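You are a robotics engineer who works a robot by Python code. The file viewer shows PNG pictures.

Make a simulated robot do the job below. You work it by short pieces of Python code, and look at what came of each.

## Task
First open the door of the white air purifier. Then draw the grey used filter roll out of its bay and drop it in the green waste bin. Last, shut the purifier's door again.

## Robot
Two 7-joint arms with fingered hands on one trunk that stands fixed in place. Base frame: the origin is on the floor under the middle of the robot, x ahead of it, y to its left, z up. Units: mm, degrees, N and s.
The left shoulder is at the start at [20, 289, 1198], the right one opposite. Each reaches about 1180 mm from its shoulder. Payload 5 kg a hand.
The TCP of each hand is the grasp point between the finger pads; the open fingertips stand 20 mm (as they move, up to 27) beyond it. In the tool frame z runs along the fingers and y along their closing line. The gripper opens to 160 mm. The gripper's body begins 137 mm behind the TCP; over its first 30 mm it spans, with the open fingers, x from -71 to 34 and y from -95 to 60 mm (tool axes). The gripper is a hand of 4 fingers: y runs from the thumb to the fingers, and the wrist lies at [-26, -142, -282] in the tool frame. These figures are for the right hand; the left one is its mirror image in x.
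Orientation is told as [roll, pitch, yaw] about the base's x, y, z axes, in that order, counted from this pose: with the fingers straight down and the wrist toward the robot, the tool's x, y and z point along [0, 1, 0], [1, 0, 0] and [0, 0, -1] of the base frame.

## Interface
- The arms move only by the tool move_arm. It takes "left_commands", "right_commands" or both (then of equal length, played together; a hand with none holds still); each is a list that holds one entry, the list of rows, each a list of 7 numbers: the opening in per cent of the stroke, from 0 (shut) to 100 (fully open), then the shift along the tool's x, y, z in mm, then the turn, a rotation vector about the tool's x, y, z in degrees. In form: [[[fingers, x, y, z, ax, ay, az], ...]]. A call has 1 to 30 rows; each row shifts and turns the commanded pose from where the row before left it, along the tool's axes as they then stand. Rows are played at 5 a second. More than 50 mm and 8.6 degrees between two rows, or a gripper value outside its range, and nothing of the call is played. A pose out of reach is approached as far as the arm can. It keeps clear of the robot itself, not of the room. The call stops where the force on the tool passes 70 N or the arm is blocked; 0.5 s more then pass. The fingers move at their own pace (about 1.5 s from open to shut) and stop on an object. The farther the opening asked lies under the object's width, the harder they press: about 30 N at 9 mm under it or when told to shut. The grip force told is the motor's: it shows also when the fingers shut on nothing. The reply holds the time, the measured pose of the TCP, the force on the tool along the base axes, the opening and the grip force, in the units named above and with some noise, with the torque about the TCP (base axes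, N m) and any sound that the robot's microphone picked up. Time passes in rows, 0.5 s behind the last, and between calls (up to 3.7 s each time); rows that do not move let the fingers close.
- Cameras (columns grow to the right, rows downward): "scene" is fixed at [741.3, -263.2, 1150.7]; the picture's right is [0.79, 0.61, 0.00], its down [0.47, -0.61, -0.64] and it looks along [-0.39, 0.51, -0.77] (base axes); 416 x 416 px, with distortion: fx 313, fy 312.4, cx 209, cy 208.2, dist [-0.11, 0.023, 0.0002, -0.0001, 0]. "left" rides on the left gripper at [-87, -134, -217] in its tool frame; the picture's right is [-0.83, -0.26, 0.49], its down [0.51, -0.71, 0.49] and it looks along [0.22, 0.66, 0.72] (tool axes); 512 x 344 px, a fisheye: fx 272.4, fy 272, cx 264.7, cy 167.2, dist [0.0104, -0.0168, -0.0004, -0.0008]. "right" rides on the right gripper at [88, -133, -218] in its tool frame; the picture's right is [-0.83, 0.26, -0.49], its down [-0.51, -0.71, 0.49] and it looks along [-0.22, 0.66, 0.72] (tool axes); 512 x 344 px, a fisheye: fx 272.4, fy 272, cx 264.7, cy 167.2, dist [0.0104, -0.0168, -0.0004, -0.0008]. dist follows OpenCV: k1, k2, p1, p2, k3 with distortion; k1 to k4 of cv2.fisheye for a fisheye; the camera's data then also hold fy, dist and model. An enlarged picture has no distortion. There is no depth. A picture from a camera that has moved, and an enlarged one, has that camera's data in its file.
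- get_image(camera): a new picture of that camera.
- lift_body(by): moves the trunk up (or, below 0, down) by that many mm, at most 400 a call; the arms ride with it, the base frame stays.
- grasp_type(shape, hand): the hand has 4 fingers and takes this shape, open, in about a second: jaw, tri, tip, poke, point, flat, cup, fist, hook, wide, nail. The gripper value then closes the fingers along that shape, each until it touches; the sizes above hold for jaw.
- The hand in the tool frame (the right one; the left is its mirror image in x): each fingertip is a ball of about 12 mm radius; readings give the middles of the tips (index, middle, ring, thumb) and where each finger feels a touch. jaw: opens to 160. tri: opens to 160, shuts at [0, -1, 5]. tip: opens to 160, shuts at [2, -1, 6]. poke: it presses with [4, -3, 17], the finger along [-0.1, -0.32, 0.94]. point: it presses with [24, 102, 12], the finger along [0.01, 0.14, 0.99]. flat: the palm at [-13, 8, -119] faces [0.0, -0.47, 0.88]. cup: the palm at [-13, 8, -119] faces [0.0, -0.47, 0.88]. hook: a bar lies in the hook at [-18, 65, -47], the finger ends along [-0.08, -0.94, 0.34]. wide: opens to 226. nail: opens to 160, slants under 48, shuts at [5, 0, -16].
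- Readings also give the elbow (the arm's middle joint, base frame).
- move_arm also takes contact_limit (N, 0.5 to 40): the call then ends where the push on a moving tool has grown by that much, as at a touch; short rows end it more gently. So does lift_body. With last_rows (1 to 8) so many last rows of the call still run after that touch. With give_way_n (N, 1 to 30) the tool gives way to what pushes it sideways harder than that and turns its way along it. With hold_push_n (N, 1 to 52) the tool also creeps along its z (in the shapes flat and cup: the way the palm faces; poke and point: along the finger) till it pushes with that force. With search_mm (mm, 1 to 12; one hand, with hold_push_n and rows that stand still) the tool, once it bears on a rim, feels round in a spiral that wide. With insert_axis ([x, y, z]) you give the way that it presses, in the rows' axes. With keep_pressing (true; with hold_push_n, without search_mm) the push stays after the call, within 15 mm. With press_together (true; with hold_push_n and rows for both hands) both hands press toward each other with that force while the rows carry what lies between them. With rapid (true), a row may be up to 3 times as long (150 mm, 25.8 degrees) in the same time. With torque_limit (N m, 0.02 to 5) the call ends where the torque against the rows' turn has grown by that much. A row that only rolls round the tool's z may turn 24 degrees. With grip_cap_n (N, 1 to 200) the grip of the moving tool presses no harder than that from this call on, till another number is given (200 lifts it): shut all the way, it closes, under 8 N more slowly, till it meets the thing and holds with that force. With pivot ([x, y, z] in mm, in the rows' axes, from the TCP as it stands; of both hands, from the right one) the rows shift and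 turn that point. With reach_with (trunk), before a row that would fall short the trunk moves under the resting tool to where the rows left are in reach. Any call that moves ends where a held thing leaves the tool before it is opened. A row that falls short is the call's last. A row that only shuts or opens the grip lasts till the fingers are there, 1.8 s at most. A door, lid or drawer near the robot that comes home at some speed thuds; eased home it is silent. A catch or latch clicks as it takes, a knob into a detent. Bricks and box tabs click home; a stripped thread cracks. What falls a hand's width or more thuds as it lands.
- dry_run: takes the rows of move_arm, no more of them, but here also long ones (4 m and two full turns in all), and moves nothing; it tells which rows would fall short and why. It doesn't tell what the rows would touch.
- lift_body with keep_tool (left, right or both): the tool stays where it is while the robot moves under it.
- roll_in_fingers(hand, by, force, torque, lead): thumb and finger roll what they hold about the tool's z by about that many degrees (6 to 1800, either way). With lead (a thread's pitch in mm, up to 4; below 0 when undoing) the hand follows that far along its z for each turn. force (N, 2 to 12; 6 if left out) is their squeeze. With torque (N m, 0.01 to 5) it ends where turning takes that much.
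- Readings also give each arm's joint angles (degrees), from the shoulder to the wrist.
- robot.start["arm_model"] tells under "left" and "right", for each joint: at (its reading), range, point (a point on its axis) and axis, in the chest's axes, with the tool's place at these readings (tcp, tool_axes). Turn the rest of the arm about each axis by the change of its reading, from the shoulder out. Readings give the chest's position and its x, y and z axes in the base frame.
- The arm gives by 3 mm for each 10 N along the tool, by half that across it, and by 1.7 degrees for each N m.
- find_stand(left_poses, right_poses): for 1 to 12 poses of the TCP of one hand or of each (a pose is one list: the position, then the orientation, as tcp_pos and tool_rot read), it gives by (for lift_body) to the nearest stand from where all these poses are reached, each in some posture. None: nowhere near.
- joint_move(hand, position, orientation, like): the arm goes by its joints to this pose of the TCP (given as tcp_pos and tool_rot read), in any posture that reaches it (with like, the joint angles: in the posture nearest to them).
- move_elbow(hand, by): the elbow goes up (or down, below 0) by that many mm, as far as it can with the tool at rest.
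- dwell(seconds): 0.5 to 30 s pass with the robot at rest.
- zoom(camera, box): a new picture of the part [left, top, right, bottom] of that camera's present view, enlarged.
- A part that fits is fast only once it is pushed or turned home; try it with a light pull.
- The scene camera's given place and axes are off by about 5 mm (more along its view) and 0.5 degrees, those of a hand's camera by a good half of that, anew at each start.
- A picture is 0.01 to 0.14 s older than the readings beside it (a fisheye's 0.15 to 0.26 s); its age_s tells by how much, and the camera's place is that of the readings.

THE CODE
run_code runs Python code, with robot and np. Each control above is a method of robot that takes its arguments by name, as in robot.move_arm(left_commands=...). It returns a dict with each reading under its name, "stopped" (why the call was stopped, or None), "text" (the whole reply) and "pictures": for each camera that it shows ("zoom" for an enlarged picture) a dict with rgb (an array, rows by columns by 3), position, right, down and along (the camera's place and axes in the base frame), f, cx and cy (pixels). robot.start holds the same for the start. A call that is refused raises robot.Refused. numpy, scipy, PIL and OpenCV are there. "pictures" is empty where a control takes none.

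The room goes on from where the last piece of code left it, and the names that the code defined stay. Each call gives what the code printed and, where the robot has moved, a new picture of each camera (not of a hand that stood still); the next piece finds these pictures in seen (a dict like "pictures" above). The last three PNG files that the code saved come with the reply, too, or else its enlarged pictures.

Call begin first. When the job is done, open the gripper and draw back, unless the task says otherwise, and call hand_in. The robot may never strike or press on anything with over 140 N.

Request:
begin()

```text
The code runs in /workdir/runs/start0.
time_s: 0.0
left_tcp_pos: [397.1, 577.2, 583.1]
left_tool_rot: [0.0, 0.1, 0.0]
left_wrist_force: [-0.6, 0.6, 0.4]
left_moment: [-0.01, 0.03, -0.01]
left_gripper_width: 159.6
left_finger_force: 0.2
left_shape: jaw
left_fingertips: [[-10.8, 91.1, 4.7], [19.4, 92.5, 6.5], [47.5, 92.7, 0.5], [0.5, -92.8, 2.8]]
left_joint angles: [103.3, 31.4, -27.1, 117.2, -43.3, 61.4, 6.8]
left_elbow: [385.7, 536.7, 1252.0]
right_tcp_pos: [640.6, 25.5, 601.3]
right_tool_rot: [0.0, 0.1, 0.0]
right_wrist_force: [0.1, 0.2, 0.2]
right_moment: [-0.02, 0.03, 0.02]
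right_gripper_width: 159.5
right_finger_force: 0.0
right_shape: jaw
right_fingertips: [[11.9, 90.9, 5.6], [-19.3, 91.9, 6.1], [-48.0, 92.6, 0.4], [0.3, -92.8, 3.2]]
right_joint angles: [102.8, -13.0, 24.9, 94.9, 44.6, 41.4, -35.7]
right_elbow: [449.3, -175.0, 1262.4]
trunk travel left (down, up): [-200.0, 490.0]
chest position: [7.8, 4.3, 1196.7]
chest axes: [[1.0, 0.0, -0.0069], [0.0, 1.0, -0.0038], [0.0069, 0.0038, 1.0]]
at 0 s; pictures: scene, right, left
```

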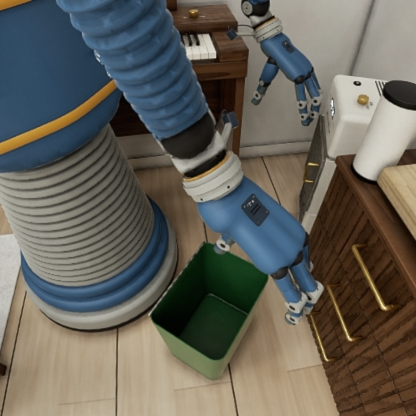

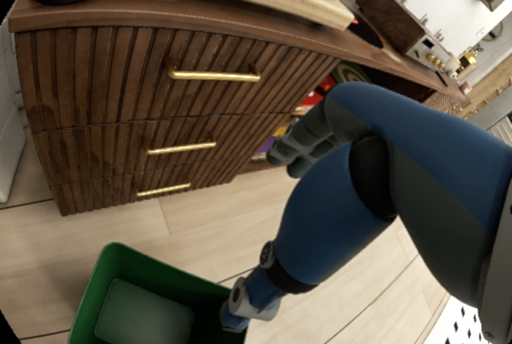

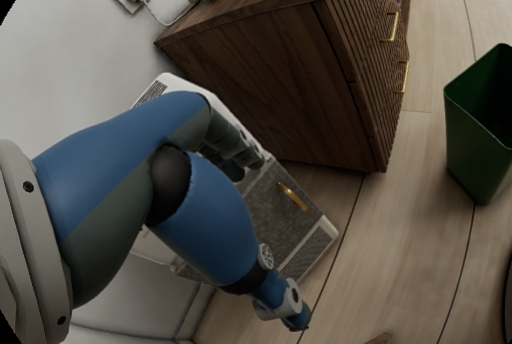

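```python
import numpy as np, json
from PIL import Image
print(robot.start.keys())
print(robot.start['arm_model'])
for k,v in robot.start['pictures'].items():
    print(k,{a:b for a,b in v.items() if a!='rgb'})
z=robot.zoom(camera='scene',box=[270,50,416,260])
print({a:b for a,b in z['pictures']['zoom'].items() if a!='rgb'})
Image.fromarray(z['pictures']['zoom']['rgb']).save('a.png')
z=robot.zoom(camera='left',box=[120,60,360,340])
print({a:b for a,b in z['pictures']['zoom'].items() if a!='rgb'})
Image.fromarray(z['pictures']['zoom']['rgb']).save('b.png')
Image.fromarray(robot.start['pictures']['scene']['rgb']).resize((1040,1040),Image.LANCZOS).save('c.png')
```

```text
dict_keys(['stopped', 'text', 'time_s', 'left_tcp_pos', 'left_tool_rot', 'left_wrist_force', 'left_moment', 'left_gripper_width', 'left_finger_force', 'left_shape', 'left_fingertips', 'left_joint angles', 'left_elbow', 'right_tcp_pos', 'right_tool_rot', 'right_wrist_force', 'right_moment', 'right_gripper_width', 'right_finger_force', 'right_shape', 'right_fingertips', 'right_joint angles', 'right_elbow', 'trunk travel left (down, up)', 'chest position', 'chest axes', 'pictures', 'arm_model'])
{'left': {'at': [103.28, 31.44, -27.06, 117.23, -43.35, 61.43, 6.78], 'range': [[-66.0, 170.0], [-23.0, 147.0], [-147.0, 147.0], [2.0, 144.0], [-164.0, 164.0], [-115.0, 115.0], [-172.0, 172.0]], 'point': [[11.7, 203.7, 1.8], [11.7, 284.5, 2.1], [122.9, 354.4, 29.4], [381.7, 531.0, 61.4], [354.5, 567.8, -67.3], [243.0, 598.6, -323.1], [276.7, 598.9, -366.6]], 'axis': [[0.0, -1.0, -0.0038], [-0.2365, -0.0037, 0.9716], [-0.829, -0.5209, -0.2038], [-0.5589, 0.7585, 0.335], [0.3971, -0.1098, 0.9112], [-0.0932, -0.9925, -0.079], [-0.612, -0.0055, 0.7908]], 'slides': [False, False, False, False, False, False, False], 'tcp':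 [389.0, 574.1, -603.4], 'tool_axes': [[-0.0001, 1.0, 0.0068], [0.9999, 0.0001, 0.0129], [0.0129, 0.0068, -0.9999]]}, 'right': {'at': [102.78, -13.0, 24.89, 94.85, 44.63, 41.44, -35.72], 'range': [[-66.0, 170.0], [-23.0, 147.0], [-147.0, 147.0], [2.0, 144.0], [-164.0, 164.0], [-115.0, 115.0], [-172.0, 172.0]], 'point': [[11.7, -212.8, 0.2], [11.7, -293.6, -0.1], [139.0, -263.5, 29.8], [439.9, -179.1, 68.3], [477.5, -118.2, -48.0], [487.0, -7.8, -305.9], [520.7, -7.5, -349.4]], 'axis': [[0.0, -1.0, -0.0038], [0.228, 0.0037, -0.9737], [0.9487, 0.2241, 0.223], [-0.2947, 0.8825, 0.3666], [0.0339, 0.3931, -0.9189], [-0.4613, -0.8095, -0.3633], [0.6122, 0.006, -0.7907]], 'slides': [False, False, False, False, False, False, False], 'tcp': [633.1, 20.7, -585.8], 'tool_axes': [[-0.0004, 1.0, 0.0073], [0.9999, 0.0003, 0.0131], [0.0131, 0.0073, -0.9999]]}}
scene {'position': array([ 741.3, -263.2, 1150.7]), 'right': array([0.794 , 0.6079, 0.    ]), 'down': array([ 0.4652, -0.6077, -0.6437]), 'along': array([-0.3913,  0.5111, -0.7653]), 'f': 313.0, 'cx': 209.0, 'cy': 208.2, 'fy': 312.4, 'dist': array([-1.1e-01,  2.3e-02,  2.0e-04, -1.0e-04,  0.0e+00]), 'model': 'radial', 'age_s': 0.027}
right {'position': array([507.5, 112.8, 820.3]), 'right': array([ 0.2605, -0.8336,  0.4872]), 'down': array([-0.7084, -0.5078, -0.4902]), 'along': array([ 0.6561, -0.2175, -0.7227]), 'f': 272.4, 'cx': 264.7, 'cy': 167.2, 'fy': 272.0, 'dist': array([ 0.0104, -0.0168, -0.0004, -0.0008]), 'model': 'fisheye', 'age_s': 0.208}
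left {'position': array([263.3, 491.7, 800.1]), 'right': array([-0.2599, -0.8344, -0.4862]), 'down': array([-0.7092,  0.5065, -0.4903]), 'along': array([ 0.6554,  0.2173, -0.7233]), 'f': 272.4, 'cx': 264.7, 'cy': 167.2, 'fy': 272.0, 'dist': array([ 0.0104, -0.0168, -0.0004, -0.0008]), 'model': 'fisheye', 'age_s': 0.211}
{'position': array([ 741.3, -263.2, 1150.7]), 'right': array([0.794 , 0.6079, 0.    ]), 'down': array([ 0.4652, -0.6077, -0.6437]), 'along': array([-0.3913,  0.5111, -0.7653]), 'f': 576.3, 'cx': -12.1, 'cy': 315.3, 'age_s': 0.027}
{'position': array([263.3, 491.7, 800.1]), 'right': array([-0.2599, -0.8344, -0.4862]), 'down': array([-0.7092,  0.5065, -0.4903]), 'along': array([ 0.6554,  0.2173, -0.7233]), 'f': 393.8, 'cx': 309.5, 'cy': 182.1, 'age_s': 0.211}
at 0 s; pictures: a.png, b.png, c.png
```

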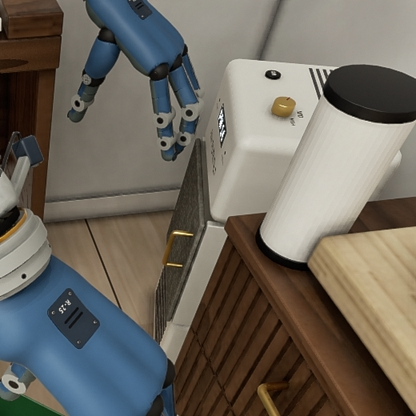

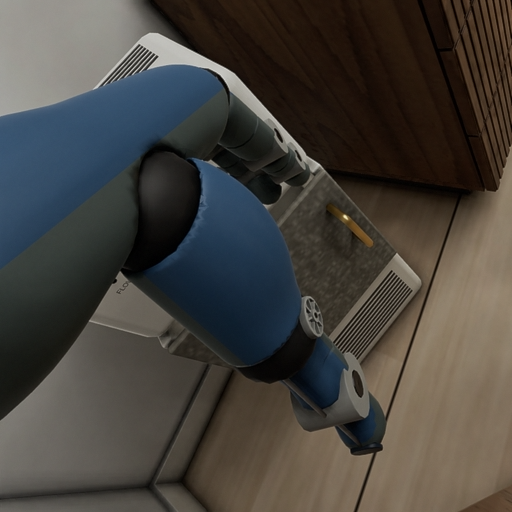

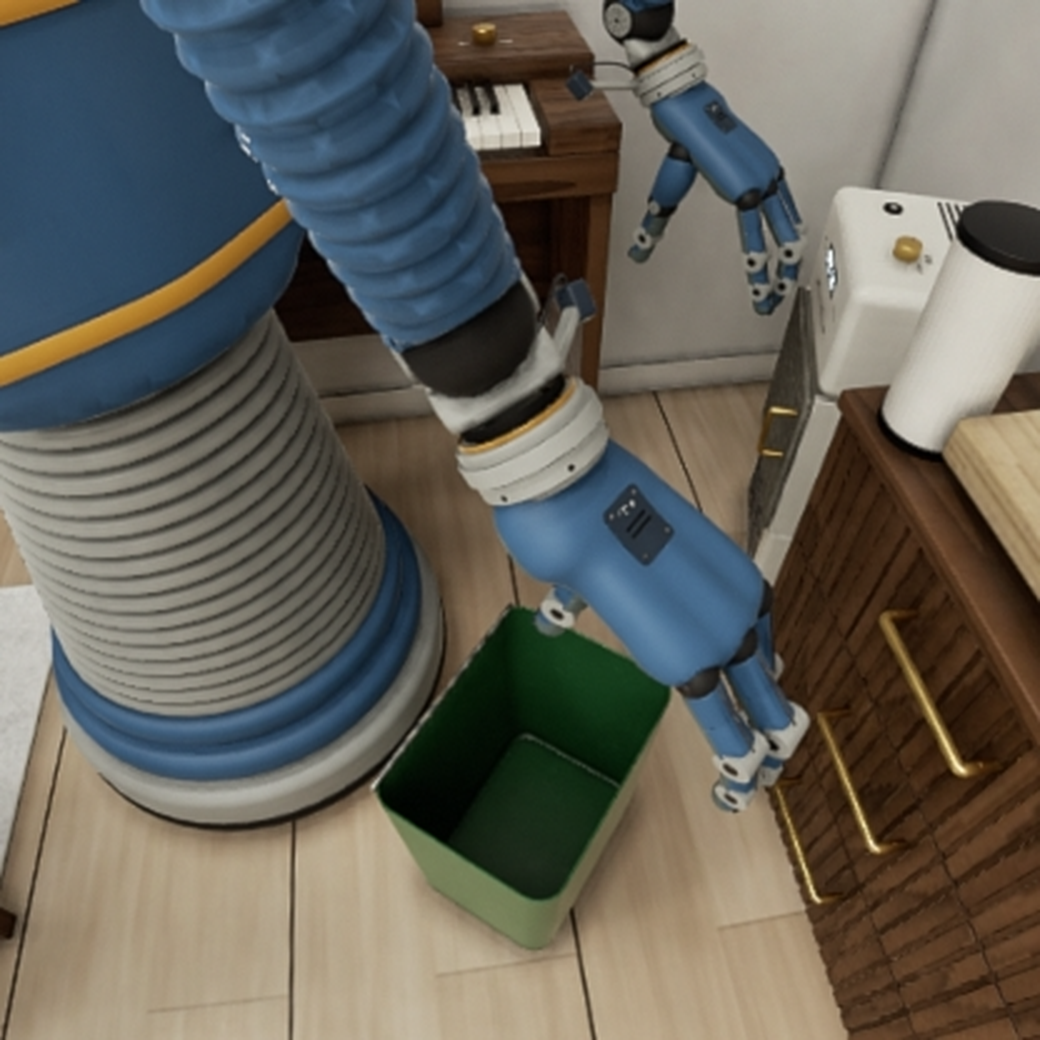

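```python
import cv2
from scipy.spatial.transform import Rotation as Rot
np.set_printoptions(precision=1,suppress=True,linewidth=160)
def ray(c,u,v):
    f=c['f'];fy=c.get('fy',f)
    K=np.array([[f,0,c['cx']],[0,fy,c['cy']],[0,0,1.]])
    p=np.array([[[u,v]]],float)
    m=c.get('model')
    if m=='fisheye':
        xd=(u-c['cx'])/f; yd=(v-c['cy'])/fy; rd=np.hypot(xd,yd); k=c['dist']
        th=rd
        for i in range(20):
            th=rd/(1+k[0]*th**2+k[1]*th**4+k[2]*th**6+k[3]*th**8)
        d=np.array([xd/rd*np.sin(th),yd/rd*np.sin(th),np.cos(th)])
    elif m=='radial':
        q=cv2.undistortPoints(p,K,np.array(c['dist']))[0,0]; d=np.array([q[0],q[1],1])
    else:
        d=np.array([(u-c['cx'])/f,(v-c['cy'])/fy,1])
    d=d[0]*np.array(c['right'])+d[1]*np.array(c['down'])+d[2]*np.array(c['along'])
    return np.array(c['position'],float),d/np.linalg.norm(d)
def proj(c,P):
    d=np.array(P,float)-c['position']; x,y,z=d@c['right'],d@c['down'],d@c['along']
    f=c['f'];fy=c.get('fy',f);m=c.get('model')
    if m=='fisheye':
        r=np.hypot(x,y);th=np.arctan2(r,z);k=c['dist']
        rd=th*(1+k[0]*th**2+k[1]*th**4+k[2]*th**6+k[3]*th**8)
        return np.array([c['cx']+f*rd*x/r,c['cy']+fy*rd*y/r])
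    x/=z;y/=z
    if m=='radial':
        k=c['dist'];r2=x*x+y*y;s=1+k[0]*r2+k[1]*r2*r2
        x,y=x*s+2*k[2]*x*y+k[3]*(r2+2*x*x),y*s+k[2]*(r2+2*y*y)+2*k[3]*x*y
    return np.array([c['cx']+f*x,c['cy']+fy*y])
def tri(*obs):
    A=np.zeros((3,3));b=np.zeros(3);rs=[]
    for c,u,v in obs:
        o,d=ray(c,u,v);M=np.eye(3)-np.outer(d,d);A+=M;b+=M@o;rs.append((o,M))
    P=np.linalg.solve(A,b)
    return P,[round(float(np.linalg.norm(M@(P-o))),1) for o,M in rs]
def onz(c,u,v,z):
    o,d=ray(c,u,v);return o+d*(z-o[2])/d[2]
def onplane(c,u,v,p,n):
    o,d=ray(c,u,v);n=np.array(n,float);return o+d*((np.array(p)-o)@n)/(d@n)
def zoom(cam,box,name=None):
    p=robot.zoom(camera=cam,box=box)['pictures']['zoom']
    if name: Image.fromarray(p['rgb']).save(name)
    return p
S0=robot.start['pictures']['scene'];L0=robot.start['pictures']['left'];R0=robot.start['pictures']['right']
za=zoom('scene',[270,50,416,260]); zb=zoom('left',[120,60,360,340])
print('handle top',tri((za,172,232),(zb,345,217)))
print('handle bot',tri((za,165,264),(zb,371,244)))
print('handle top base',tri((za,192,234),(zb,329,207)))
for uv in [(421,286),(395,253)]: print('left floor',onz(zb,*uv,0))
print('cab corner',onz(L0,385,172,0), onz(R0,62,216,0), onz(R0,229,181,0))
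print('bin',tri((S0,205,242),(L0,503,43)), tri((S0,205,242),(L0,444,89)),tri((S0,268,276),(L0,503,43)),tri((S0,268,276),(R0,111,243)))
print('bin floor', onz(S0,214,378,0),onz(S0,173,353,0),onz(S0,210,294,0),onz(S0,247,313,0))
zc=zoom('scene',[285,60,375,230],'a.png')
zd=zoom('left',[240,140,350,290],'b.png')
ze=zoom('scene',[130,220,330,400],'c.png')
```

```text
handle top (array([522.1, 577.8, 435.1]), [2.6, 2.6])
handle bot (array([525.7, 580.5, 351.1]), [5.0, 5.0])
handle top base (array([551.7, 594.5, 432. ]), [5.9, 5.9])
left floor [582.2 584.4   0. ]
left floor [674.4 602.8   0. ]
cab corner [695.2 352.8  -0. ] [668.8 397.2   0. ] [1099.1  -22.     0. ]
bin (array([484.4,  95.2, 491.1]), [24.1, 24.1]) (array([487.1, 181.6, 414. ]), [80.7, 80.7]) (array([586. ,  85.3, 456.1]), [57.1, 57.1]) (array([614.7, 180.6, 332.5]), [2.5, 2.5])
bin floor [621.9 -79.5   0. ] [ 457.9 -101.4    0. ] [424.3 157.3   0. ] [583.1 180.2   0. ]
at 0 s; pictures: a.png, b.png, c.png
```

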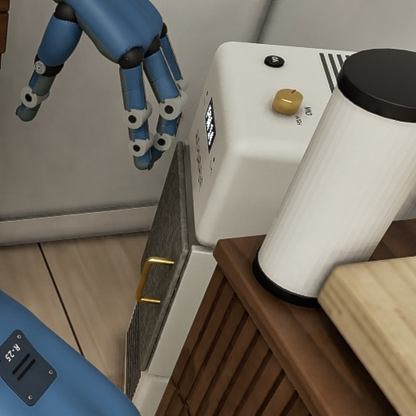

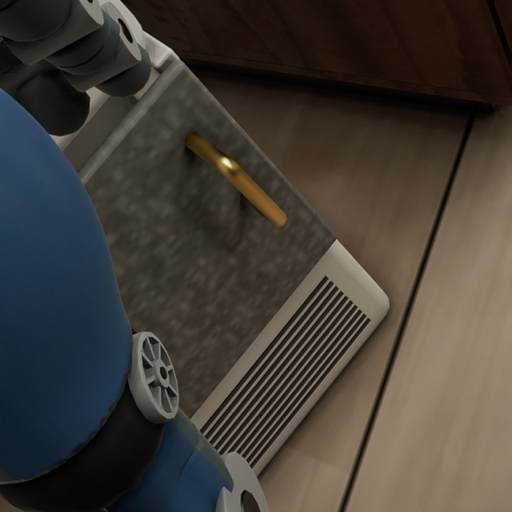

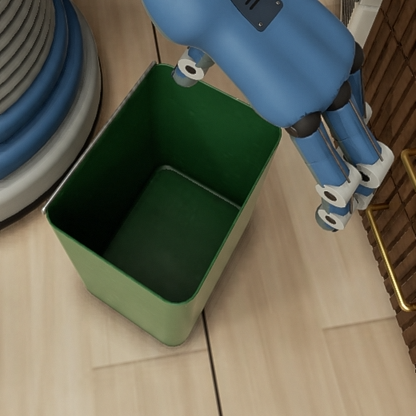

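```python
R0m=np.array([[0,1,0],[1,0,0],[0,0,-1.]]).T
def rpy2R(rpy): return Rot.from_euler('xyz',rpy,degrees=True).as_matrix()@R0m
def R2rpy(R): return Rot.from_matrix(R@R0m.T).as_euler('xyz',degrees=True)
last=robot.start
def pose(h,r=None):
    r=r or last
    return np.array(r[h+'_tcp_pos'],float),rpy2R(r[h+'_tool_rot'])
def rows_to(p0,Ra,p1,Rb,g,step=40,astep=7):
    rv=Rot.from_matrix(Ra.T@Rb).as_rotvec(degrees=True)
    n=max(1,int(np.ceil(max(np.linalg.norm(p1-p0)/step,np.linalg.norm(rv)/astep))))
    rows=[];R=Ra.copy()
    for i in range(n):
        d=R.T@((p1-p0)/n)
        rows.append([float(g),*map(float,d),*map(float,rv/n)])
        R=R@Rot.from_rotvec(rv/n,degrees=True).as_matrix()
    return rows
def rep(r,h):
    print('t',r['time_s'],'stopped',r['stopped'])
    for k in ['tcp_pos','tool_rot','wrist_force','moment','gripper_width','finger_force','joint angles','elbow']:
        print(' ',k,r.get(h+'_'+k),end=';')
    print()
    known=('time_s','left_','right_','trunk','chest')
    for l in r['text'].split('\n'):
        if not l.startswith(known) or 'touch' in l: print('  >',l)
grip={'left':100,'right':100}
def go(h,p=None,R=None,g=None,step=40,astep=7,dry=False,quiet=False,**kw):
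    global last
    p0,Ra=pose(h)
    p=p0 if p is None else np.array(p,float); R=Ra if R is None else R
    if g is None: g=grip[h]
    rows=rows_to(p0,Ra,p,R,g,step,astep)
    if dry:
        r=robot.dry_run(**{h+'_commands':[rows]}); print(r['text']); return r
    grip[h]=g
    for i in range(0,len(rows),30):
        r=robot.move_arm(**{h+'_commands':[rows[i:i+30]]},**kw); last=r
        if r['stopped']: break
    if not quiet: rep(r,h)
    return r
print('piano leg', onz(S0,236,156,0))
print('wall base', onz(S0,240,159,0), onz(S0,305,153,0))
print('piano top corner at z', [onz(S0,248,50,z) for z in (600,700,750)])
print('left cam brown thing', onz(L0,388,335,0),[onz(L0,388,335,z) for z in (300,500,600)])
print('wall corner', onz(L0,190,340,0), onz(L0,215,287,0),onz(L0,75,330,0))
print('cab top corner',tri((zc,213,246),(L0,318,0)))
print('door top right',tri((zc,188,248),(zd,182,62)))
print('door bot right',tri((zc,141,372),(zd,336,239)))
print('handle', tri((zc,149,261),(zd,228,164)),tri((zc,138,299),(zd,284,221)),tri((zc,172,263),(zd,190,139)))
print('door top left',tri((zc,183,143),(zb,160,341)))
print('robot base', onz(S0,118,331,0),onz(S0,178,255,0))
zoom('scene',[150,0,300,170],'a.png');
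```

```text
piano leg [ 40.  902.2   0. ]
wall base [ 72.1 894.6   0. ] [ 338.2 1169.3    0. ]
piano top corner at z [array([ 58.4, 900.1, 600. ]), array([182.4, 688.8, 700. ]), array([244.4, 583.2, 750. ])]
left cam brown thing [239.4 570.3   0. ] [array([248.4, 540.8, 300. ]), array([254.3, 521.2, 500. ]), array([257.3, 511.4, 600. ])]
wall corner [ 435.8 1240.     0. ] [ 606.1 1070.9    0. ] [ 634.9 2298.4    0. ]
cab top corner (array([631. , 384.9, 644.9]), [6.7, 6.7])
door top right (array([568.2, 573.6, 478.4]), [8.9, 8.9])
door bot right (array([569.3, 574.4, 211.7]), [4.7, 4.7])
handle (array([524.3, 578.8, 431.1]), [3.6, 3.6]) (array([524.7, 579.6, 351.6]), [5.3, 5.3]) (array([552.9, 594.1, 431.1]), [4.4, 4.4])
door top left (array([461.8, 805.1, 488.9]), [1.1, 1.1])
robot base [ 246.7 -168.4    0. ] [207.  216.4   0. ]
at 0 s; pictures: a.png
```

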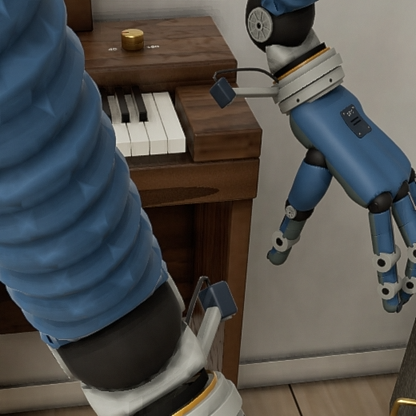

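```python
r=go('left',[397,560,860])
print(r['text'])
```

```text
t 2.8 stopped None
  tcp_pos [396.6, 559.5, 861.5];  tool_rot [-0.1, 0.1, 0.0];  wrist_force [-0.3, 0.9, 0.1];  moment [0.04, 0.0, -0.02];  gripper_width 159.7;  finger_force 0.1;  joint angles [142.6, 13.3, -51.5, 138.1, -66.5, 51.3, 25.5];  elbow [297.1, 417.6, 1525.6];
  > left joints allow a turn about the tool's z of: [290.0, -20.0]
time_s: 2.8
left_tcp_pos: [396.6, 559.5, 861.5]
left_tool_rot: [-0.1, 0.1, 0.0]
left_wrist_force: [-0.3, 0.9, 0.1]
left_moment: [0.04, 0.0, -0.02]
left_gripper_width: 159.7
left_finger_force: 0.1
left_shape: jaw
left_fingertips: [[-10.8, 91.1, 4.7], [19.4, 92.5, 6.5], [47.5, 92.7, 0.5], [0.5, -92.8, 2.8]]
left_joint angles: [142.6, 13.3, -51.5, 138.1, -66.5, 51.3, 25.5]
left_elbow: [297.1, 417.6, 1525.6]
right_tcp_pos: [640.7, 25.5, 601.8]
right_tool_rot: [-0.1, 0.2, 0.0]
right_wrist_force: [-0.4, -0.5, -0.8]
right_moment: [0.01, -0.03, -0.03]
right_gripper_width: 159.5
right_finger_force: 0.0
right_shape: jaw
right_fingertips: [[11.9, 90.9, 5.6], [-19.3, 91.9, 6.1], [-48.0, 92.6, 0.4], [0.3, -92.8, 3.2]]
right_joint angles: [102.9, -13.1, 24.9, 94.8, 45.0, 41.3, -36.0]
right_elbow: [446.6, -173.9, 1262.8]
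left joints allow a turn about the tool's z of: [290.0, -20.0]
trunk travel left (down, up): [-200.0, 490.0]
chest position: [7.9, 4.2, 1197.6]
chest axes: [[1.0, 0.0, -0.0065], [0.0, 1.0, -0.0032], [0.0065, 0.0032, 1.0]]
at 3 s; pictures: scene, left
```

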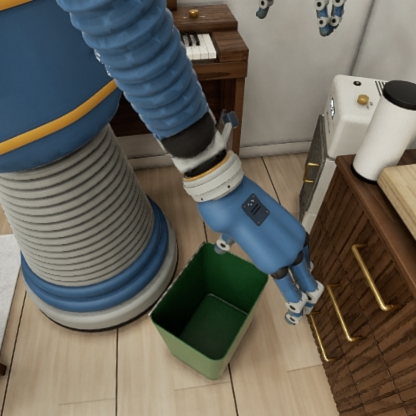

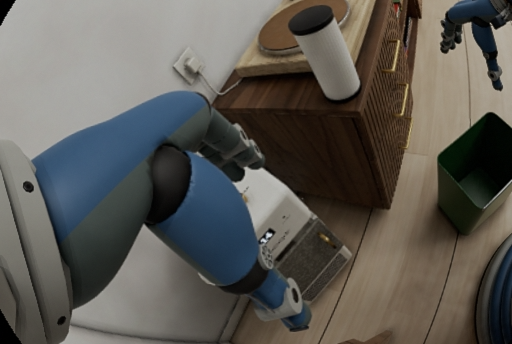

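```python
L1=seen['left'];S1=seen['scene']
AM=robot.start['arm_model']
def fk(h,q,chest=None,cax=None,pts=False):
    m=AM[h]
    chest=np.array(last['chest position'] if chest is None else chest,float)
    C=np.array(last['chest axes'] if cax is None else cax,float).T
    R=np.eye(3);t=np.zeros(3);P=[]
    for i in range(7):
        a=np.array(m['axis'][i]);a=a/np.linalg.norm(a);p=np.array(m['point'][i])
        P.append(chest+C@(R@p+t))
        Ri=Rot.from_rotvec(a*np.radians(q[i]-m['at'][i])).as_matrix()
        t=R@(p-Ri@p)+t;R=R@Ri
    tcp=chest+C@(R@np.array(m['tcp'])+t);Rt=C@R@np.array(m['tool_axes']).T
    return (tcp,Rt,np.array(P)) if pts else (tcp,Rt)
t,Rt,P=fk('left',last['left_joint angles'],pts=True);print(t,R2rpy(Rt));print(P)
zf=zoom('left',[300,240,440,344],'a.png')
zg=zoom('scene',[150,0,290,170],'b.png')
zh=zoom('left',[230,160,380,320],'c.png')
print(tri((L0,390,333),(L1,385,331)))
```

```text
[389.2 556.5 868.5] [ 0.1 -0.3  0. ]
[[  19.6  207.9 1198.7]
 [  19.6  288.7 1198.7]
 [  98.9  319.5 1302.5]
 [ 297.1  417.8 1526.6]
 [ 296.7  487.4 1409.1]
 [ 245.5  582.2 1149.9]
 [ 278.8  582.3 1106.1]]
(array([260.5, 493.7, 823.1]), [5.3, 5.3])
at 3 s; pictures: a.png, b.png, c.png
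```

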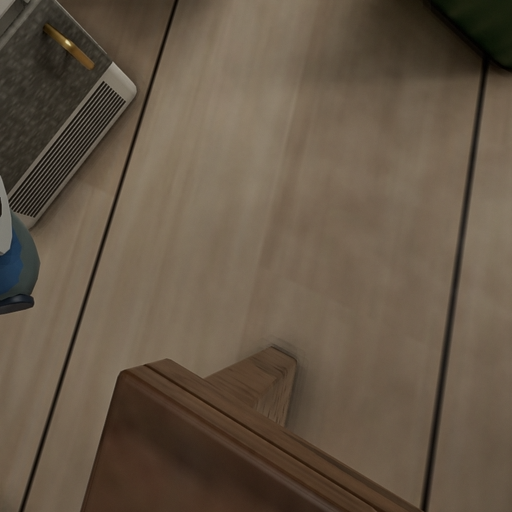

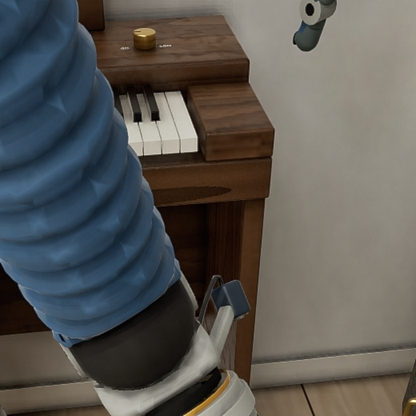

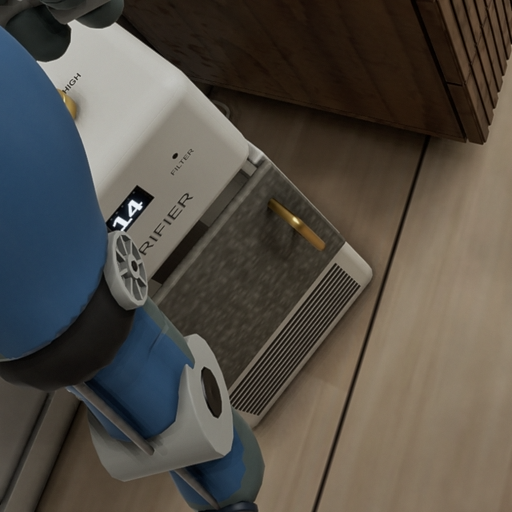

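```python
print('piano corner',tri((zf,122,374),(zg,274,128)))
P,_=tri((zf,122,374),(zg,274,128))
print('piano side dir',onz(zf,83,510,P[2]),onz(zg,249,84,P[2]),'front',onz(zf,350,510,P[2]),onz(zg,205,135,P[2]))
print('piano foot',onz(zf,275,345,0),onz(zf,298,358,0))
print('purifier foot',onz(zh,372,280,0),onz(zh,252,428,0),onz(zf,136,97,0),onz(zf,25,229,0))
print('handle top',tri((zc,149,261),(zh,297,222),(zd,228,164)),'bot',tri((zc,138,299),(zh,322,246),(zd,284,221)),'base',tri((zc,172,263),(zh,272,203),(zd,190,139)))
print('door br',tri((zc,141,372),(zh,345,241),(zd,336,239)))
print('door tr',tri((zc,186,250),(zh,272,163),(zd,182,62)))
print('bin',[ (onz(L1,*uv,330)) for uv in [(491,113),(437,158),(452,213)]],[ (onz(S0,*uv,330)) for uv in [(205,242),(268,276),(220,363),(150,315)]])
print('bin A',tri((S0,205,242),(L1,452,213)),'B',tri((S0,268,276),(L1,437,158)),'C',tri((S0,220,363),(L1,491,113)))
print('cab top corner',tri((zc,213,246),(L1,360,110)))
print('cab floor corner',onz(L1,388,208,0), 'top back',onz(L1,217,105,650))
```

```text
piano corner (array([262.9, 556.4, 767.2]), [1.0, 1.0])
piano side dir [232.6 588.7 767.2] [157.  655.6 767.2] front [214.6 503.8 767.2] [205.2 486.1 767.2]
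piano foot [248.6 572.3   0. ] [230.6 555.2   0. ]
purifier foot [576.4 584.7   0. ] [469.2 822.1   0. ] [575.5 585.5  -0. ] [470.9 828.    0. ]
handle top (array([523.8, 577.7, 431.4]), [4.4, 1.7, 2.9]) bot (array([523.8, 578.3, 351.9]), [6.5, 2.4, 4.2]) base (array([551.8, 592.4, 431.4]), [5.8, 2.9, 3.1])
door br (array([568. , 572.4, 212.4]), [6.3, 3.4, 3.1])
door tr (array([566.2, 570.3, 476.9]), [9.3, 4.3, 5.1])
bin [array([627.1, -91.7, 330. ]), array([609. , 179.3, 330. ]), array([440.9, 243.7, 330. ])] [array([396.3, 166.8, 330. ]), array([616. , 183.8, 330. ]), array([646.9, -95.3, 330. ]), array([ 424.5, -111.1,  330. ])]
bin A (array([415.9, 208.6, 299.5]), [41.4, 41.4]) B (array([612.7, 181.3, 330. ]), [4.1, 4.1]) C (array([639.3, -96.8, 318. ]), [7.4, 7.4])
cab top corner (array([636.4, 366.1, 665.2]), [1.8, 1.8])
cab floor corner [688.4 358.4   0. ] top back [975.7 677.3 650. ]
at 3 s; pictures: none, as the robot has not moved
```

```python
from scipy.optimize import least_squares
up=np.array([0,0,1.])
def hv(deg): return np.array([np.cos(np.radians(deg)),np.sin(np.radians(deg)),0])
def Rside(yaw,a,roll=0):
    z=hv(yaw)*np.cos(np.radians(a))-up*np.sin(np.radians(a)); y=hv(yaw+90); x=np.cross(y,z)
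    return np.array([x,y,z]).T@Rot.from_euler('z',roll,degrees=True).as_matrix()
def boxd(P,o,ang,lo,hi):
    d=P-np.array([o[0],o[1],0]); q=np.stack([d@hv(ang),d@hv(ang+90),d[:,2]],1)
    e=np.maximum(np.array(lo)-q,q-np.array(hi))
    return np.linalg.norm(np.maximum(e,0),axis=1)+np.minimum(e.max(1),0)
PY=23.8; nn=hv(PY); ww=hv(PY+90)
HINGE=np.array([462,808,0.])
boxes={'keybed':((263,556),135.8,(0,0,650),(450,1200,770)),
'pianotop':((263,556),135.8,(140,0,0),(450,1200,830)),
'stand':((263,556),135.8,(140,140,0),(450,1200,1050)),
'leg':((263,556),135.8,(0,0,0),(60,60,700)),
'cab':((636,366),-44.2,(0,0,0),(1200,470,668)),
'white':((700,355),0,(-60,-60,660),(60,60,920)),
'pur':((578,583),PY,(0,-3,0),(240,265,660)),
'bin':((520,35),4,(-112,-145,0),(112,145,332)),
'wall':((72,895),45.8,(-2000,0,0),(2000,100,2500))}
def handsph(op=160,shape='jaw'):
    h=op/2+12
    S=[[26,-142,-282,52],[26,-108,-238,55],[22,-75,-200,50],[0,-35,-168,40],[40,-35,-168,38],[-5,0,-140,33],[45,0,-140,33],[-5,30,-118,30],[45,30,-118,30],[-87,-134,-217,28],[-50,-125,-225,18],
       [0,-60,-135,32],[0,-50-h*0.35,-85,22],[0,-28-h*0.65,-40,17],[0,-h,3,12]]
    for x in (-11,19,48):
        S+= [[x,45+h*0.25,-85,17],[x,35+h*0.65,-45,16],[x,h,5,12]]
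    return np.array(S,float)
def clear(p,R,op=100,P=None,door=None,skip=()):
    S=handsph(op);C=p+S[:,:3]@R.T;rad=S[:,3];lab=['hand%d'%i for i in range(len(S))]
    if P is not None:
        ts=np.linspace(0,1,8)[:,None]
        C=np.vstack([C,P[1]+(P[3]-P[1])*ts,P[3]+(P[5]-P[3])*ts]);rad=np.r_[rad,[75]*8,np.linspace(72,55,8)];lab+=['upper']*8+['fore']*8
    B=dict(boxes)
    if door is not None: B['door']=(HINGE[:2],PY-90-door,(0,-6,210),(258,8,482))
    out={}
    for k,b in B.items():
        if k in skip: continue
        d=boxd(C,*b)-rad;i=d.argmin();out[k]=(int(d[i]),lab[i])
    rb=np.interp(C[:,2],[0,100,250,700,1000],[298,290,240,190,200]);d=np.hypot(C[:,0],C[:,1])-rb-rad
    d[C[:,2]>800]=999;i=d.argmin();out['base']=(int(d[i]),lab[i])
    return {k:v for k,v in sorted(out.items(),key=lambda kv:kv[1][0]) if v[0]<90}
RNG=np.array(AM['left']['range'])
def ik(p,R,q0,dz=0,elbow=None,w=0.02):
    chest=np.array(last['chest position'])+[0,0,dz]
    q0=np.clip(np.array(q0,float),RNG[:,0]+3.1,RNG[:,1]-3.1)
    def f(q):
        t,Rt,P=fk('left',q,chest,pts=True)
        e=np.r_[t+[7,3,-7]-p,3*Rot.from_matrix(Rt@R.T).as_rotvec(degrees=True),w*(q-q0)]
        if elbow is not None: e=np.r_[e,0.02*(P[3]-elbow)]
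        return e
    s=least_squares(f,q0,bounds=(RNG[:,0]+3,RNG[:,1]-3))
    t,Rt,P=fk('left',s.x,chest,pts=True)
    return s.x,P,np.linalg.norm(s.fun[:6])
HB=np.array([523.5,578.5,391.])
def about(p,th): return HINGE+Rot.from_euler('z',-th,degrees=True).apply(p-HINGE)
q=last['left_joint angles']
for yaw,a in [(24,45),(35,45),(24,60),(35,60)]:
    print('yaw,a',yaw,a)
    for th in (0,15,25,35):
        p=about(HB,th);R=Rside(yaw,a)
        qq,P,e=ik(p,R,[60,10,-20,80,0,30,0],elbow=np.array([400,300,950]))
        print(th,p,qq,P[3],round(e,1),clear(p,R,15,P,th))
```

```text
yaw,a 24 45
0 [523.5 578.5 391. ] [66.3  1.6 -7.  76.7 62.6 53.1 74.2] [415.1 305.2 987.8] 0.0 {'door': (7, 'hand17'), 'pur': (28, 'hand17')}
15 [462.  570.4 391. ] [65.1  1.8 -5.6 83.4 58.  58.2 81.8] [410.4 306.  979.3] 0.0 {'door': (11, 'hand14'), 'leg': (51, 'hand8'), 'pur': (87, 'hand17')}
25 [420.7 574.  391. ] [63.5  1.9 -6.  86.9 55.5 60.6 87. ] [404.3 307.1 968.8] 0.0 {'door': (8, 'hand14'), 'leg': (10, 'hand8')}
35 [380.7 584.7 391. ] [61.5  2.  -7.3 89.6 53.1 62.3 92.3] [396.  309.1 955.5] 0.0 {'leg': (-23, 'hand8'), 'door': (5, 'hand14'), 'keybed': (78, 'fore')}
yaw,a 35 45
0 [523.5 578.5 391. ] [66.9  2.3 -2.8 71.4 77.1 53.  65.2] [417.3 308.3 992.2] 0.0 {'door': (11, 'hand17'), 'pur': (32, 'hand17')}
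15 [462.  570.4 391. ] [66.4  2.2 -2.1 79.2 71.5 56.  74.7] [415.4 307.  988.5] 0.0 {'door': (7, 'hand14'), 'leg': (61, 'hand8')}
25 [420.7 574.  391. ] [65.4  2.  -2.8 83.4 68.3 57.1 80.9] [411.6 306.5 981.3] 0.0 {'door': (5, 'hand14'), 'leg': (21, 'hand8')}
35 [380.7 584.7 391. ] [63.9  1.9 -4.4 86.7 65.3 57.6 87. ] [405.6 306.7 971. ] 0.0 {'leg': (-16, 'hand8'), 'door': (2, 'hand14')}
yaw,a 24 60
0 [523.5 578.5 391. ] [ 72.7  -0.7 -12.9  79.7  73.1  35.7  58.4] [ 436.7  290.9 1033.6] 0.1 {'door': (6, 'hand17'), 'pur': (27, 'hand17'), 'white': (75, 'hand9'), 'cab': (88, 'hand9')}
15 [462.  570.4 391. ] [ 72.2  -0.3 -10.9  87.3  63.7  40.6  69.6] [ 435.   293.3 1029.6] 0.1 {'door': (11, 'hand14'), 'leg': (67, 'hand8'), 'pur': (87, 'hand17')}
25 [420.7 574.  391. ] [ 70.9  -0.  -11.   91.4  58.4  43.   76.7] [ 431.2  295.1 1020.6] 0.0 {'door': (8, 'hand14'), 'leg': (26, 'hand8')}
35 [380.7 584.7 391. ] [ 69.1   0.2 -12.2  94.6  53.5  44.9  83.7] [ 425.3  297.4 1007.6] 0.0 {'leg': (-9, 'hand6'), 'door': (5, 'hand14'), 'keybed': (75, 'hand1')}
yaw,a 35 60
0 [523.5 578.5 391. ] [73.3  0.8 -9.2 74.6 91.9 37.1 45.5] [ 438.   300.6 1037.4] 0.1 {'door': (10, 'hand17'), 'pur': (31, 'hand17'), 'white': (56, 'hand9'), 'cab': (75, 'hand9')}
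15 [462.  570.4 391. ] [73.3  0.4 -8.4 83.1 81.3 38.5 59.2] [ 438.   297.  1037.3] 0.1 {'door': (8, 'hand14'), 'leg': (72, 'hand8')}
25 [420.7 574.  391. ] [72.4  0.2 -9.  87.8 74.9 39.1 68. ] [ 435.7  295.7 1031.3] 0.1 {'door': (5, 'hand14'), 'leg': (31, 'hand8')}
35 [380.7 584.7 391. ] [ 71.    0.  -10.5  91.6  68.7  39.2  76.5] [ 431.4  295.5 1021.1] 0.0 {'leg': (-9, 'hand8'), 'door': (3, 'hand14')}
at 3 s; pictures: none, as the robot has not moved
```

```python
print('furniture leg',onz(S0,2,370,0))
print([onz(R0,*uv,0) for uv in [(440,330),(400,230),(330,300)]])
r=go('right',[600,-100,660])
r=go('right',[480,-400,700])
```

```text
furniture leg [  27.2 -532.4    0. ]
[array([  864.5, -1512.4,     0. ]), array([ 1382.4, -1030.9,     0. ]), array([ 833.8, -569.6,    0. ])]
t 5.0 stopped None
  tcp_pos [599.2, -102.2, 661.8];  tool_rot [0.0, 0.2, 0.1];  wrist_force [-0.2, 0.4, -0.2];  moment [0.04, 0.0, -0.02];  gripper_width 159.6;  finger_force 0.0;  joint angles [111.0, 1.9, 23.5, 114.5, 30.9, 46.4, -31.1];  elbow [446.7, -288.2, 1330.7];
  > right joints allow a turn about the tool's z of: [330.0, -230.0]
t 8.0 stopped None
  tcp_pos [480.8, -399.0, 697.7];  tool_rot [0.0, 0.2, 0.0];  wrist_force [-0.3, -0.3, -1.7];  moment [0.03, 0.01, 0.04];  gripper_width 159.6;  finger_force 0.0;  joint angles [125.2, 37.6, -4.5, 133.6, -8.0, 45.5, -31.8];  elbow [328.5, -562.0, 1372.2];
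  > right joints allow a turn about the tool's z of: [350.0, -230.0]
at 8 s; pictures: scene, right
```

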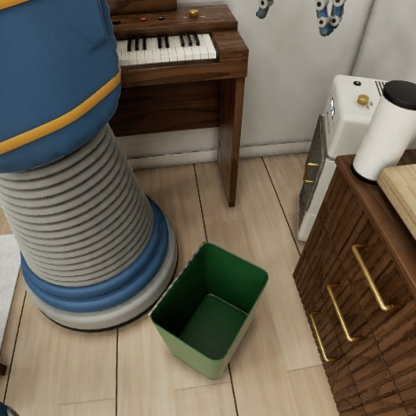

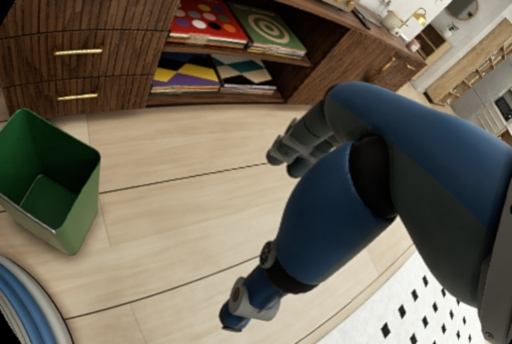

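```python
S2=seen['scene']
zi=zoom('scene',[190,60,360,290],'a.png')
print(onz(S2,229,206,0),onz(S2,235,206,0),onz(S2,218,166,0))
boxes['leg']=((263,556),135.8,(10,0,0),(450,45,700))
R=Rside(33,50)
for back in (0,100,150,200,350):
    p=HB-back*R[:,2]
    qq,P,e=ik(p,R,[60,10,-20,80,0,30,0],elbow=np.array([400,300,950]))
    print(back,p,qq,P[3],round(e,1),clear(p,R,100,P,0))
for p in ([470,540,560],[470,540,700],[470,540,860]):
    p=np.array(p,float)
    qq,P,e=ik(p,R,[60,10,-20,80,0,30,0],elbow=np.array([400,300,950]))
    print(p,qq,P[3],round(e,1),clear(p,R,100,P,0))
```

```text
[221.3 575.1   0. ] [244.3 592.8   0. ] [  9.3 773.4   0. ]
0 [523.5 578.5 391. ] [69.1  2.2 -5.1 73.8 77.4 47.5 61.6] [ 423.8  305.1 1009.2] 0.0 {'door': (16, 'hand17'), 'pur': (38, 'hand17'), 'white': (87, 'hand9'), 'cab': (89, 'hand9')}
100 [469.6 543.5 467.6] [78.8  2.5 -0.7 94.7 68.5 55.3 73.7] [ 450.1  304.8 1080.1] 0.1 {'door': (80, 'hand17'), 'leg': (88, 'hand8')}
150 [442.6 526.  505.9] [ 82.7   3.8   2.3 103.6  65.8  60.3  77.6] [ 456.9  312.8 1109.9] 0.1 {'leg': (68, 'hand21')}
200 [415.7 508.5 544.2] [ 86.    5.8   5.7 111.8  63.9  66.   80.5] [ 460.3  326.1 1135.5] 0.2 {'leg': (53, 'hand22'), 'keybed': (68, 'hand7')}
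350 [334.8 456.  659.1] [ 90.8  15.5  19.  133.5  63.   87.5  86.5] [ 452.8  393.1 1174.6] 0.2 {'keybed': (17, 'hand22'), 'leg': (32, 'hand19')}
[470. 540. 560.] [ 90.4   2.1  -1.2 108.4  67.4  56.   76.1] [ 465.5  301.7 1169.2] 0.2 {'keybed': (84, 'hand8'), 'leg': (89, 'hand21')}
[470. 540. 700.] [108.6  -2.   -4.5 124.9  68.8  51.4  76. ] [ 452.9  271.3 1310.2] 0.3 {'keybed': (80, 'hand8')}
[470. 540. 860.] [129.6 -20.  -14.5 137.4  75.8  29.2  68.9] [ 365.4  138.7 1443.7] 0.3 {}
at 8 s; pictures: a.png
```

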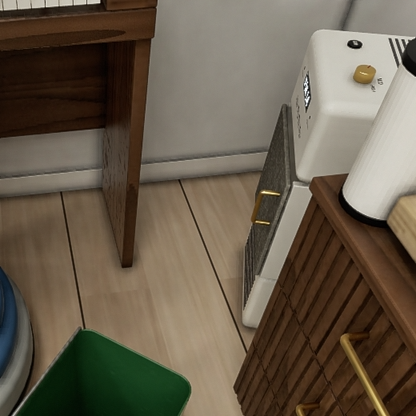

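```python
def pathcheck(p1,Rb,op=100,door=0,n=8,p0=None,Ra=None,q=None,dz=0,skip=()):
    if p0 is None: p0,Ra=pose('left')
    q=np.array(last['left_joint angles']) if q is None else q
    rv=Rot.from_matrix(Ra.T@Rb).as_rotvec()
    for t in np.linspace(0,1,n+1)[1:]:
        p=p0+(np.array(p1)-p0)*t;R=Ra@Rot.from_rotvec(rv*t).as_matrix()
        q,P,e=ik(p,R,q,dz)
        print(round(t,2),p,q,P[3],round(e,1),clear(p,R,op,P,door,skip))
    return q
pathcheck([490,580,800],Rside(33,50),160)
go('left',[490,580,800],Rside(33,50),dry=True);
```

```text
0.12 [407.8 562.5 854.3] [140.8  15.7 -49.3 140.9 -51.3  54.9  26.3] [ 303.2  429.2 1514.6] 0.0 {'keybed': (82, 'hand14')}
0.25 [419.5 565.  846.6] [138.1  17.  -46.7 141.  -41.8  57.   33.8] [ 316.5  437.8 1497.8] 12.7 {}
0.38 [431.2 567.5 838.8] [133.2  14.6 -43.3 141.  -31.1  58.6  45.1] [ 346.2  418.8 1474.8] 24.7 {}
0.5 [443. 570. 831.] [127.2   6.2 -38.6 141.  -15.8  55.6  60.1] [ 386.5  353.1 1446.6] 32.6 {}
0.62 [454.8 572.5 823.3] [121.1  -7.  -29.7 141.   13.5  48.9  70.8] [ 415.3  245.8 1405.1] 27.2 {}
0.75 [466.5 575.  815.5] [119.   -9.4 -23.3 141.   30.7  49.9  77.9] [ 421.3  223.9 1387.3] 6.0 {}
0.88 [478.2 577.5 807.8] [119.6 -11.2 -19.4 136.9  46.3  42.   80. ] [ 417.6  208.2 1389.5] 0.0 {}
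1.0 [490. 580. 800.] [120.  -12.7 -17.4 130.3  68.1  33.2  74.2] [ 414.4  195.3 1390.5] 0.0 {}
left hand would fall short: row 6, 7, 8, 9, 10, 11, 12, 13, 14, 15, 16, 17, 18, 19 (row 6: joint 4 at its end (1 is at the shoulder); short by 4.0 mm and 7.0 degrees; another posture of the arm reaches the last pose; with reach_with the robot looks for a place from which the rows are in reach)
left fingertips at the last pose, as now bent (base frame): [[451.0, 663.0, 804.0], [431.0, 652.0, 784.0], [409.0, 639.0, 770.0], [543.0, 504.0, 798.0]]
at 8 s; pictures: scene
```

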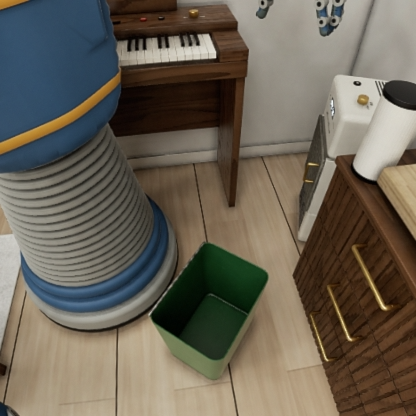

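```python
pA=np.array([490,690,810.]);Ra=pose('left')[1]
q=pathcheck(pA,Ra,160,n=3)
pB=np.array([540,640,800.])
q=pathcheck(pB,Rside(33,50),160,p0=pA,Ra=Ra,q=q)
p0,_=pose('left')
rows=rows_to(p0,Ra,pA,Ra,100)+rows_to(pA,Ra,pB,Rside(33,50),100)
print(len(rows));print(robot.dry_run(left_commands=[rows])['text'])
```

```text
0.33 [427.3 603.3 844.7] [139.3  17.4 -50.4 128.8 -70.   49.3  30.8] [ 307.9  442.3 1503.8] 0.0 {}
0.67 [458.7 646.7 827.4] [135.8  20.9 -49.1 120.1 -73.   48.   35.8] [ 318.8  467.5 1477.9] 0.0 {}
1.0 [490. 690. 810.] [131.8  24.3 -47.7 110.8 -76.5  47.2  41.6] [ 329.5  490.7 1448.4] 0.0 {}
0.12 [496.2 683.8 808.8] [132.1  24.2 -46.3 116.8 -59.3  48.   39.5] [ 329.3  489.3 1449.9] 0.0 {}
0.25 [502.5 677.5 807.5] [130.9  23.  -43.8 122.3 -41.7  50.7  39.3] [ 338.5  480.2 1445.5] 0.0 {}
0.38 [508.8 671.2 806.2] [129.2  21.3 -39.6 126.8 -24.1  53.6  41.3] [ 351.6  466.5 1438.4] 0.0 {}
0.5 [515. 665. 805.] [127.4  19.2 -33.9 129.8  -6.4  55.4  45.1] [ 366.   448.9 1430.6] 0.0 {}
0.62 [521.2 658.8 803.8] [125.8  16.7 -27.4 130.8  11.7  55.4  49.5] [ 379.5  427.4 1424.1] 0.0 {}
0.75 [527.5 652.5 802.5] [124.8  14.1 -20.9 129.7  30.2  53.5  53.2] [ 390.2  404.5 1419.9] 0.0 {}
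0.88 [533.8 646.2 801.2] [124.3  12.2 -15.2 126.4  49.1  50.9  54.5] [ 396.5  386.6 1418.3] 0.0 {}
1.0 [540. 640. 800.] [124.2  12.2  -9.8 121.5  67.9  50.1  52.8] [ 397.7  384.1 1417.3] 0.0 {}
24
every row is in reach
left fingertips at the last pose, as now bent (base frame): [[500.0, 723.0, 804.0], [481.0, 712.0, 784.0], [458.0, 699.0, 770.0], [592.0, 564.0, 798.0]]
at 8 s; pictures: scene
```

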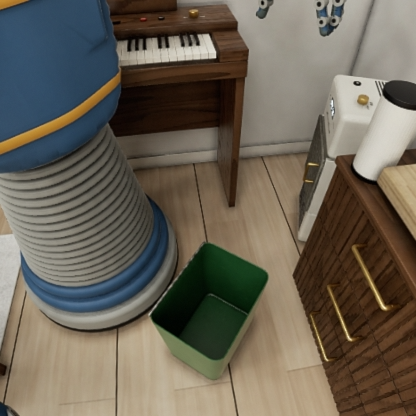

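```python
r=robot.move_arm(left_commands=[rows]);last=r;rep(r,'left')
```

```text
t 14.2 stopped None
  tcp_pos [540.6, 641.0, 798.7];  tool_rot [-40.1, 0.0, 123.1];  wrist_force [-0.6, -0.3, -0.3];  moment [0.0, 0.0, -0.01];  gripper_width 159.7;  finger_force 0.1;  joint angles [124.4, 15.1, -8.0, 121.6, 66.8, 53.3, 52.4];  elbow [396.0, 410.5, 1415.1];
  > left joints allow a turn about the tool's z of: [300.0, -150.0]
at 14 s; pictures: scene, left
```

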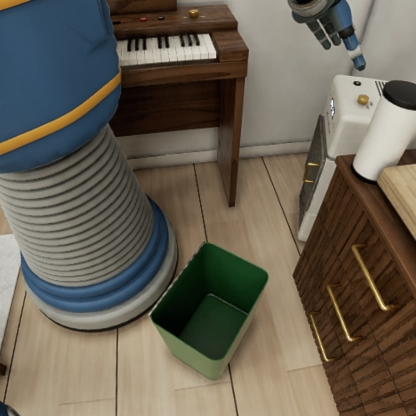

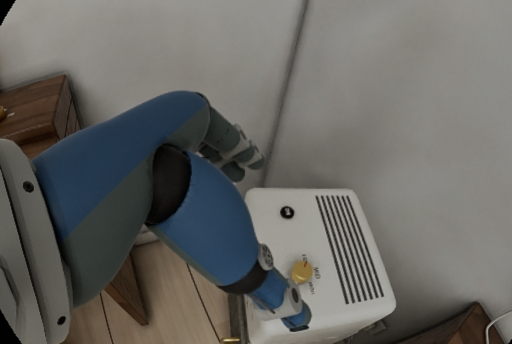

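```python
L2=seen['left']
print('pur top corners',tri((L2,247,191),(S2,335,76)), tri((L2,287,212),(S2,357,83)),tri((L2,302,271),(S2,363,99)))
print('piano top',tri((L2,65,76),(S2,226,4)),tri((L2,53,130),(S2,237,22)))
R=Rside(33,50)
q=pathcheck([470,550,780],R,100,n=2)
q=pathcheck([465,550,560],R,100,n=4,p0=np.array([470,550,780.]),Ra=R,q=q)
go('left',[470,550,780],R,g=60)
go('left',[465,550,600],R,g=60,step=25);
```

```text
pur top corners (array([479.6, 785.7, 662. ]), [6.0, 6.0]) (array([558.4, 761.3, 675.4]), [3.7, 3.7]) (array([606.6, 667.5, 678.7]), [2.5, 2.5])
piano top (array([ -4.4, 825.1, 771.7]), [14.6, 14.6]) (array([151.7, 672.5, 775. ]), [17.4, 17.4])
0.5 [505.3 595.5 789.4] [123.1  12.7  -4.3 127.4  67.2  57.   58.8] [ 403.8  385.  1408.9] 0.0 {}
1.0 [470. 550. 780.] [120.8   9.8   0.2 132.3  68.4  60.8  65.8] [ 416.2  360.6 1395.7] 0.0 {}
0.25 [468.8 550.  725. ] [112.6   9.8   0.9 127.7  66.   61.7  69.7] [ 440.2  360.3 1337.2] 0.0 {'keybed': (76, 'hand8')}
0.5 [467.5 550.  670. ] [104.8   9.6   1.6 122.3  64.5  62.2  72.2] [ 455.2  358.6 1279.2] 0.0 {'keybed': (74, 'hand8'), 'leg': (85, 'hand21')}
0.75 [466.2 550.  615. ] [ 97.4   9.3   2.3 116.1  63.6  62.2  73.6] [ 462.3  355.9 1222.6] 0.0 {'keybed': (72, 'hand8'), 'leg': (82, 'hand8')}
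1.0 [465. 550. 560.] [ 90.3   8.9   2.9 109.1  63.4  61.8  74. ] [ 462.3  352.5 1167.6] 0.0 {'keybed': (75, 'hand8'), 'leg': (81, 'hand8')}
t 15.4 stopped None
  tcp_pos [469.5, 549.7, 781.1];  tool_rot [-40.4, 0.0, 123.1];  wrist_force [-0.5, -0.3, -0.9];  moment [-0.02, 0.0, 0.02];  gripper_width 100.7;  finger_force 2.6;  joint angles [120.4, 9.1, 0.0, 132.0, 68.3, 60.8, 66.9];  elbow [418.4, 359.9, 1391.4];
  > left joints allow a turn about the tool's z of: [140.0, -140.0]
t 17.7 stopped None
  tcp_pos [464.2, 549.4, 602.6];  tool_rot [-40.0, -0.1, 122.6];  wrist_force [-0.2, 0.0, 0.1];  moment [0.01, -0.04, -0.02];  gripper_width 96.4;  finger_force 0.1;  joint angles [95.3, 9.0, 2.4, 114.2, 63.1, 62.4, 74.1];  elbow [466.4, 360.1, 1204.7];
  > left joints allow a turn about the tool's z of: [170.0, -150.0]
at 18 s; pictures: scene, left
```

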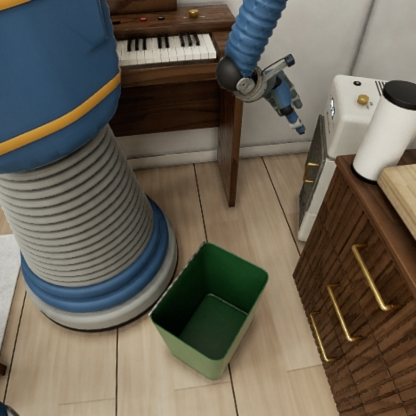

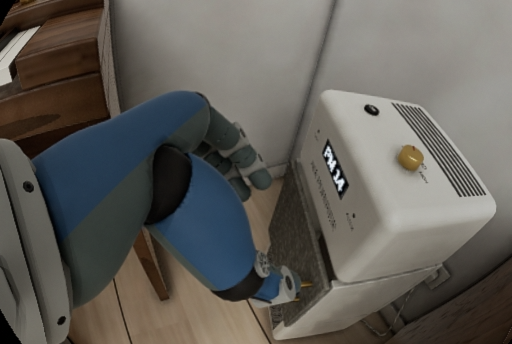

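```python
L3=seen['left']
z3=zoom('left',[240,140,400,344],'a.png')
go('left',[440,520,440],R,g=60,dry=True)
pathcheck([445,520,440],R,100,n=2)
go('left',[445,520,440],R,g=60,step=25)
z4=zoom('left',[230,60,450,300],'b.png')
```

```text
every row is in reach
left fingertips at the last pose, as now bent (base frame): [[415.0, 575.0, 440.0], [397.0, 563.0, 422.0], [374.0, 550.0, 408.0], [475.0, 469.0, 435.0]]
0.5 [454.6 534.7 521.3] [ 85.    7.4   4.2 104.7  64.   62.4  74.7] [ 457.3  340.  1127.1] 0.0 {'leg': (76, 'hand21')}
1.0 [445. 520. 440.] [74.6  5.7  5.8 92.9 65.7 62.  73.3] [ 438.4  326.1 1048.2] 0.0 {'leg': (72, 'hand21')}
t 19.7 stopped None
  tcp_pos [443.9, 518.4, 440.3];  tool_rot [-39.9, 0.1, 123.2];  wrist_force [0.1, 0.1, 0.1];  moment [0.01, -0.01, 0.0];  gripper_width 96.4;  finger_force 0.0;  joint angles [74.4, 5.9, 6.0, 92.3, 65.9, 62.1, 73.1];  elbow [439.0, 329.1, 1043.8];
  > left joints allow a turn about the tool's z of: [150.0, -140.0]
at 20 s; pictures: scene, left, a.png, b.png
```

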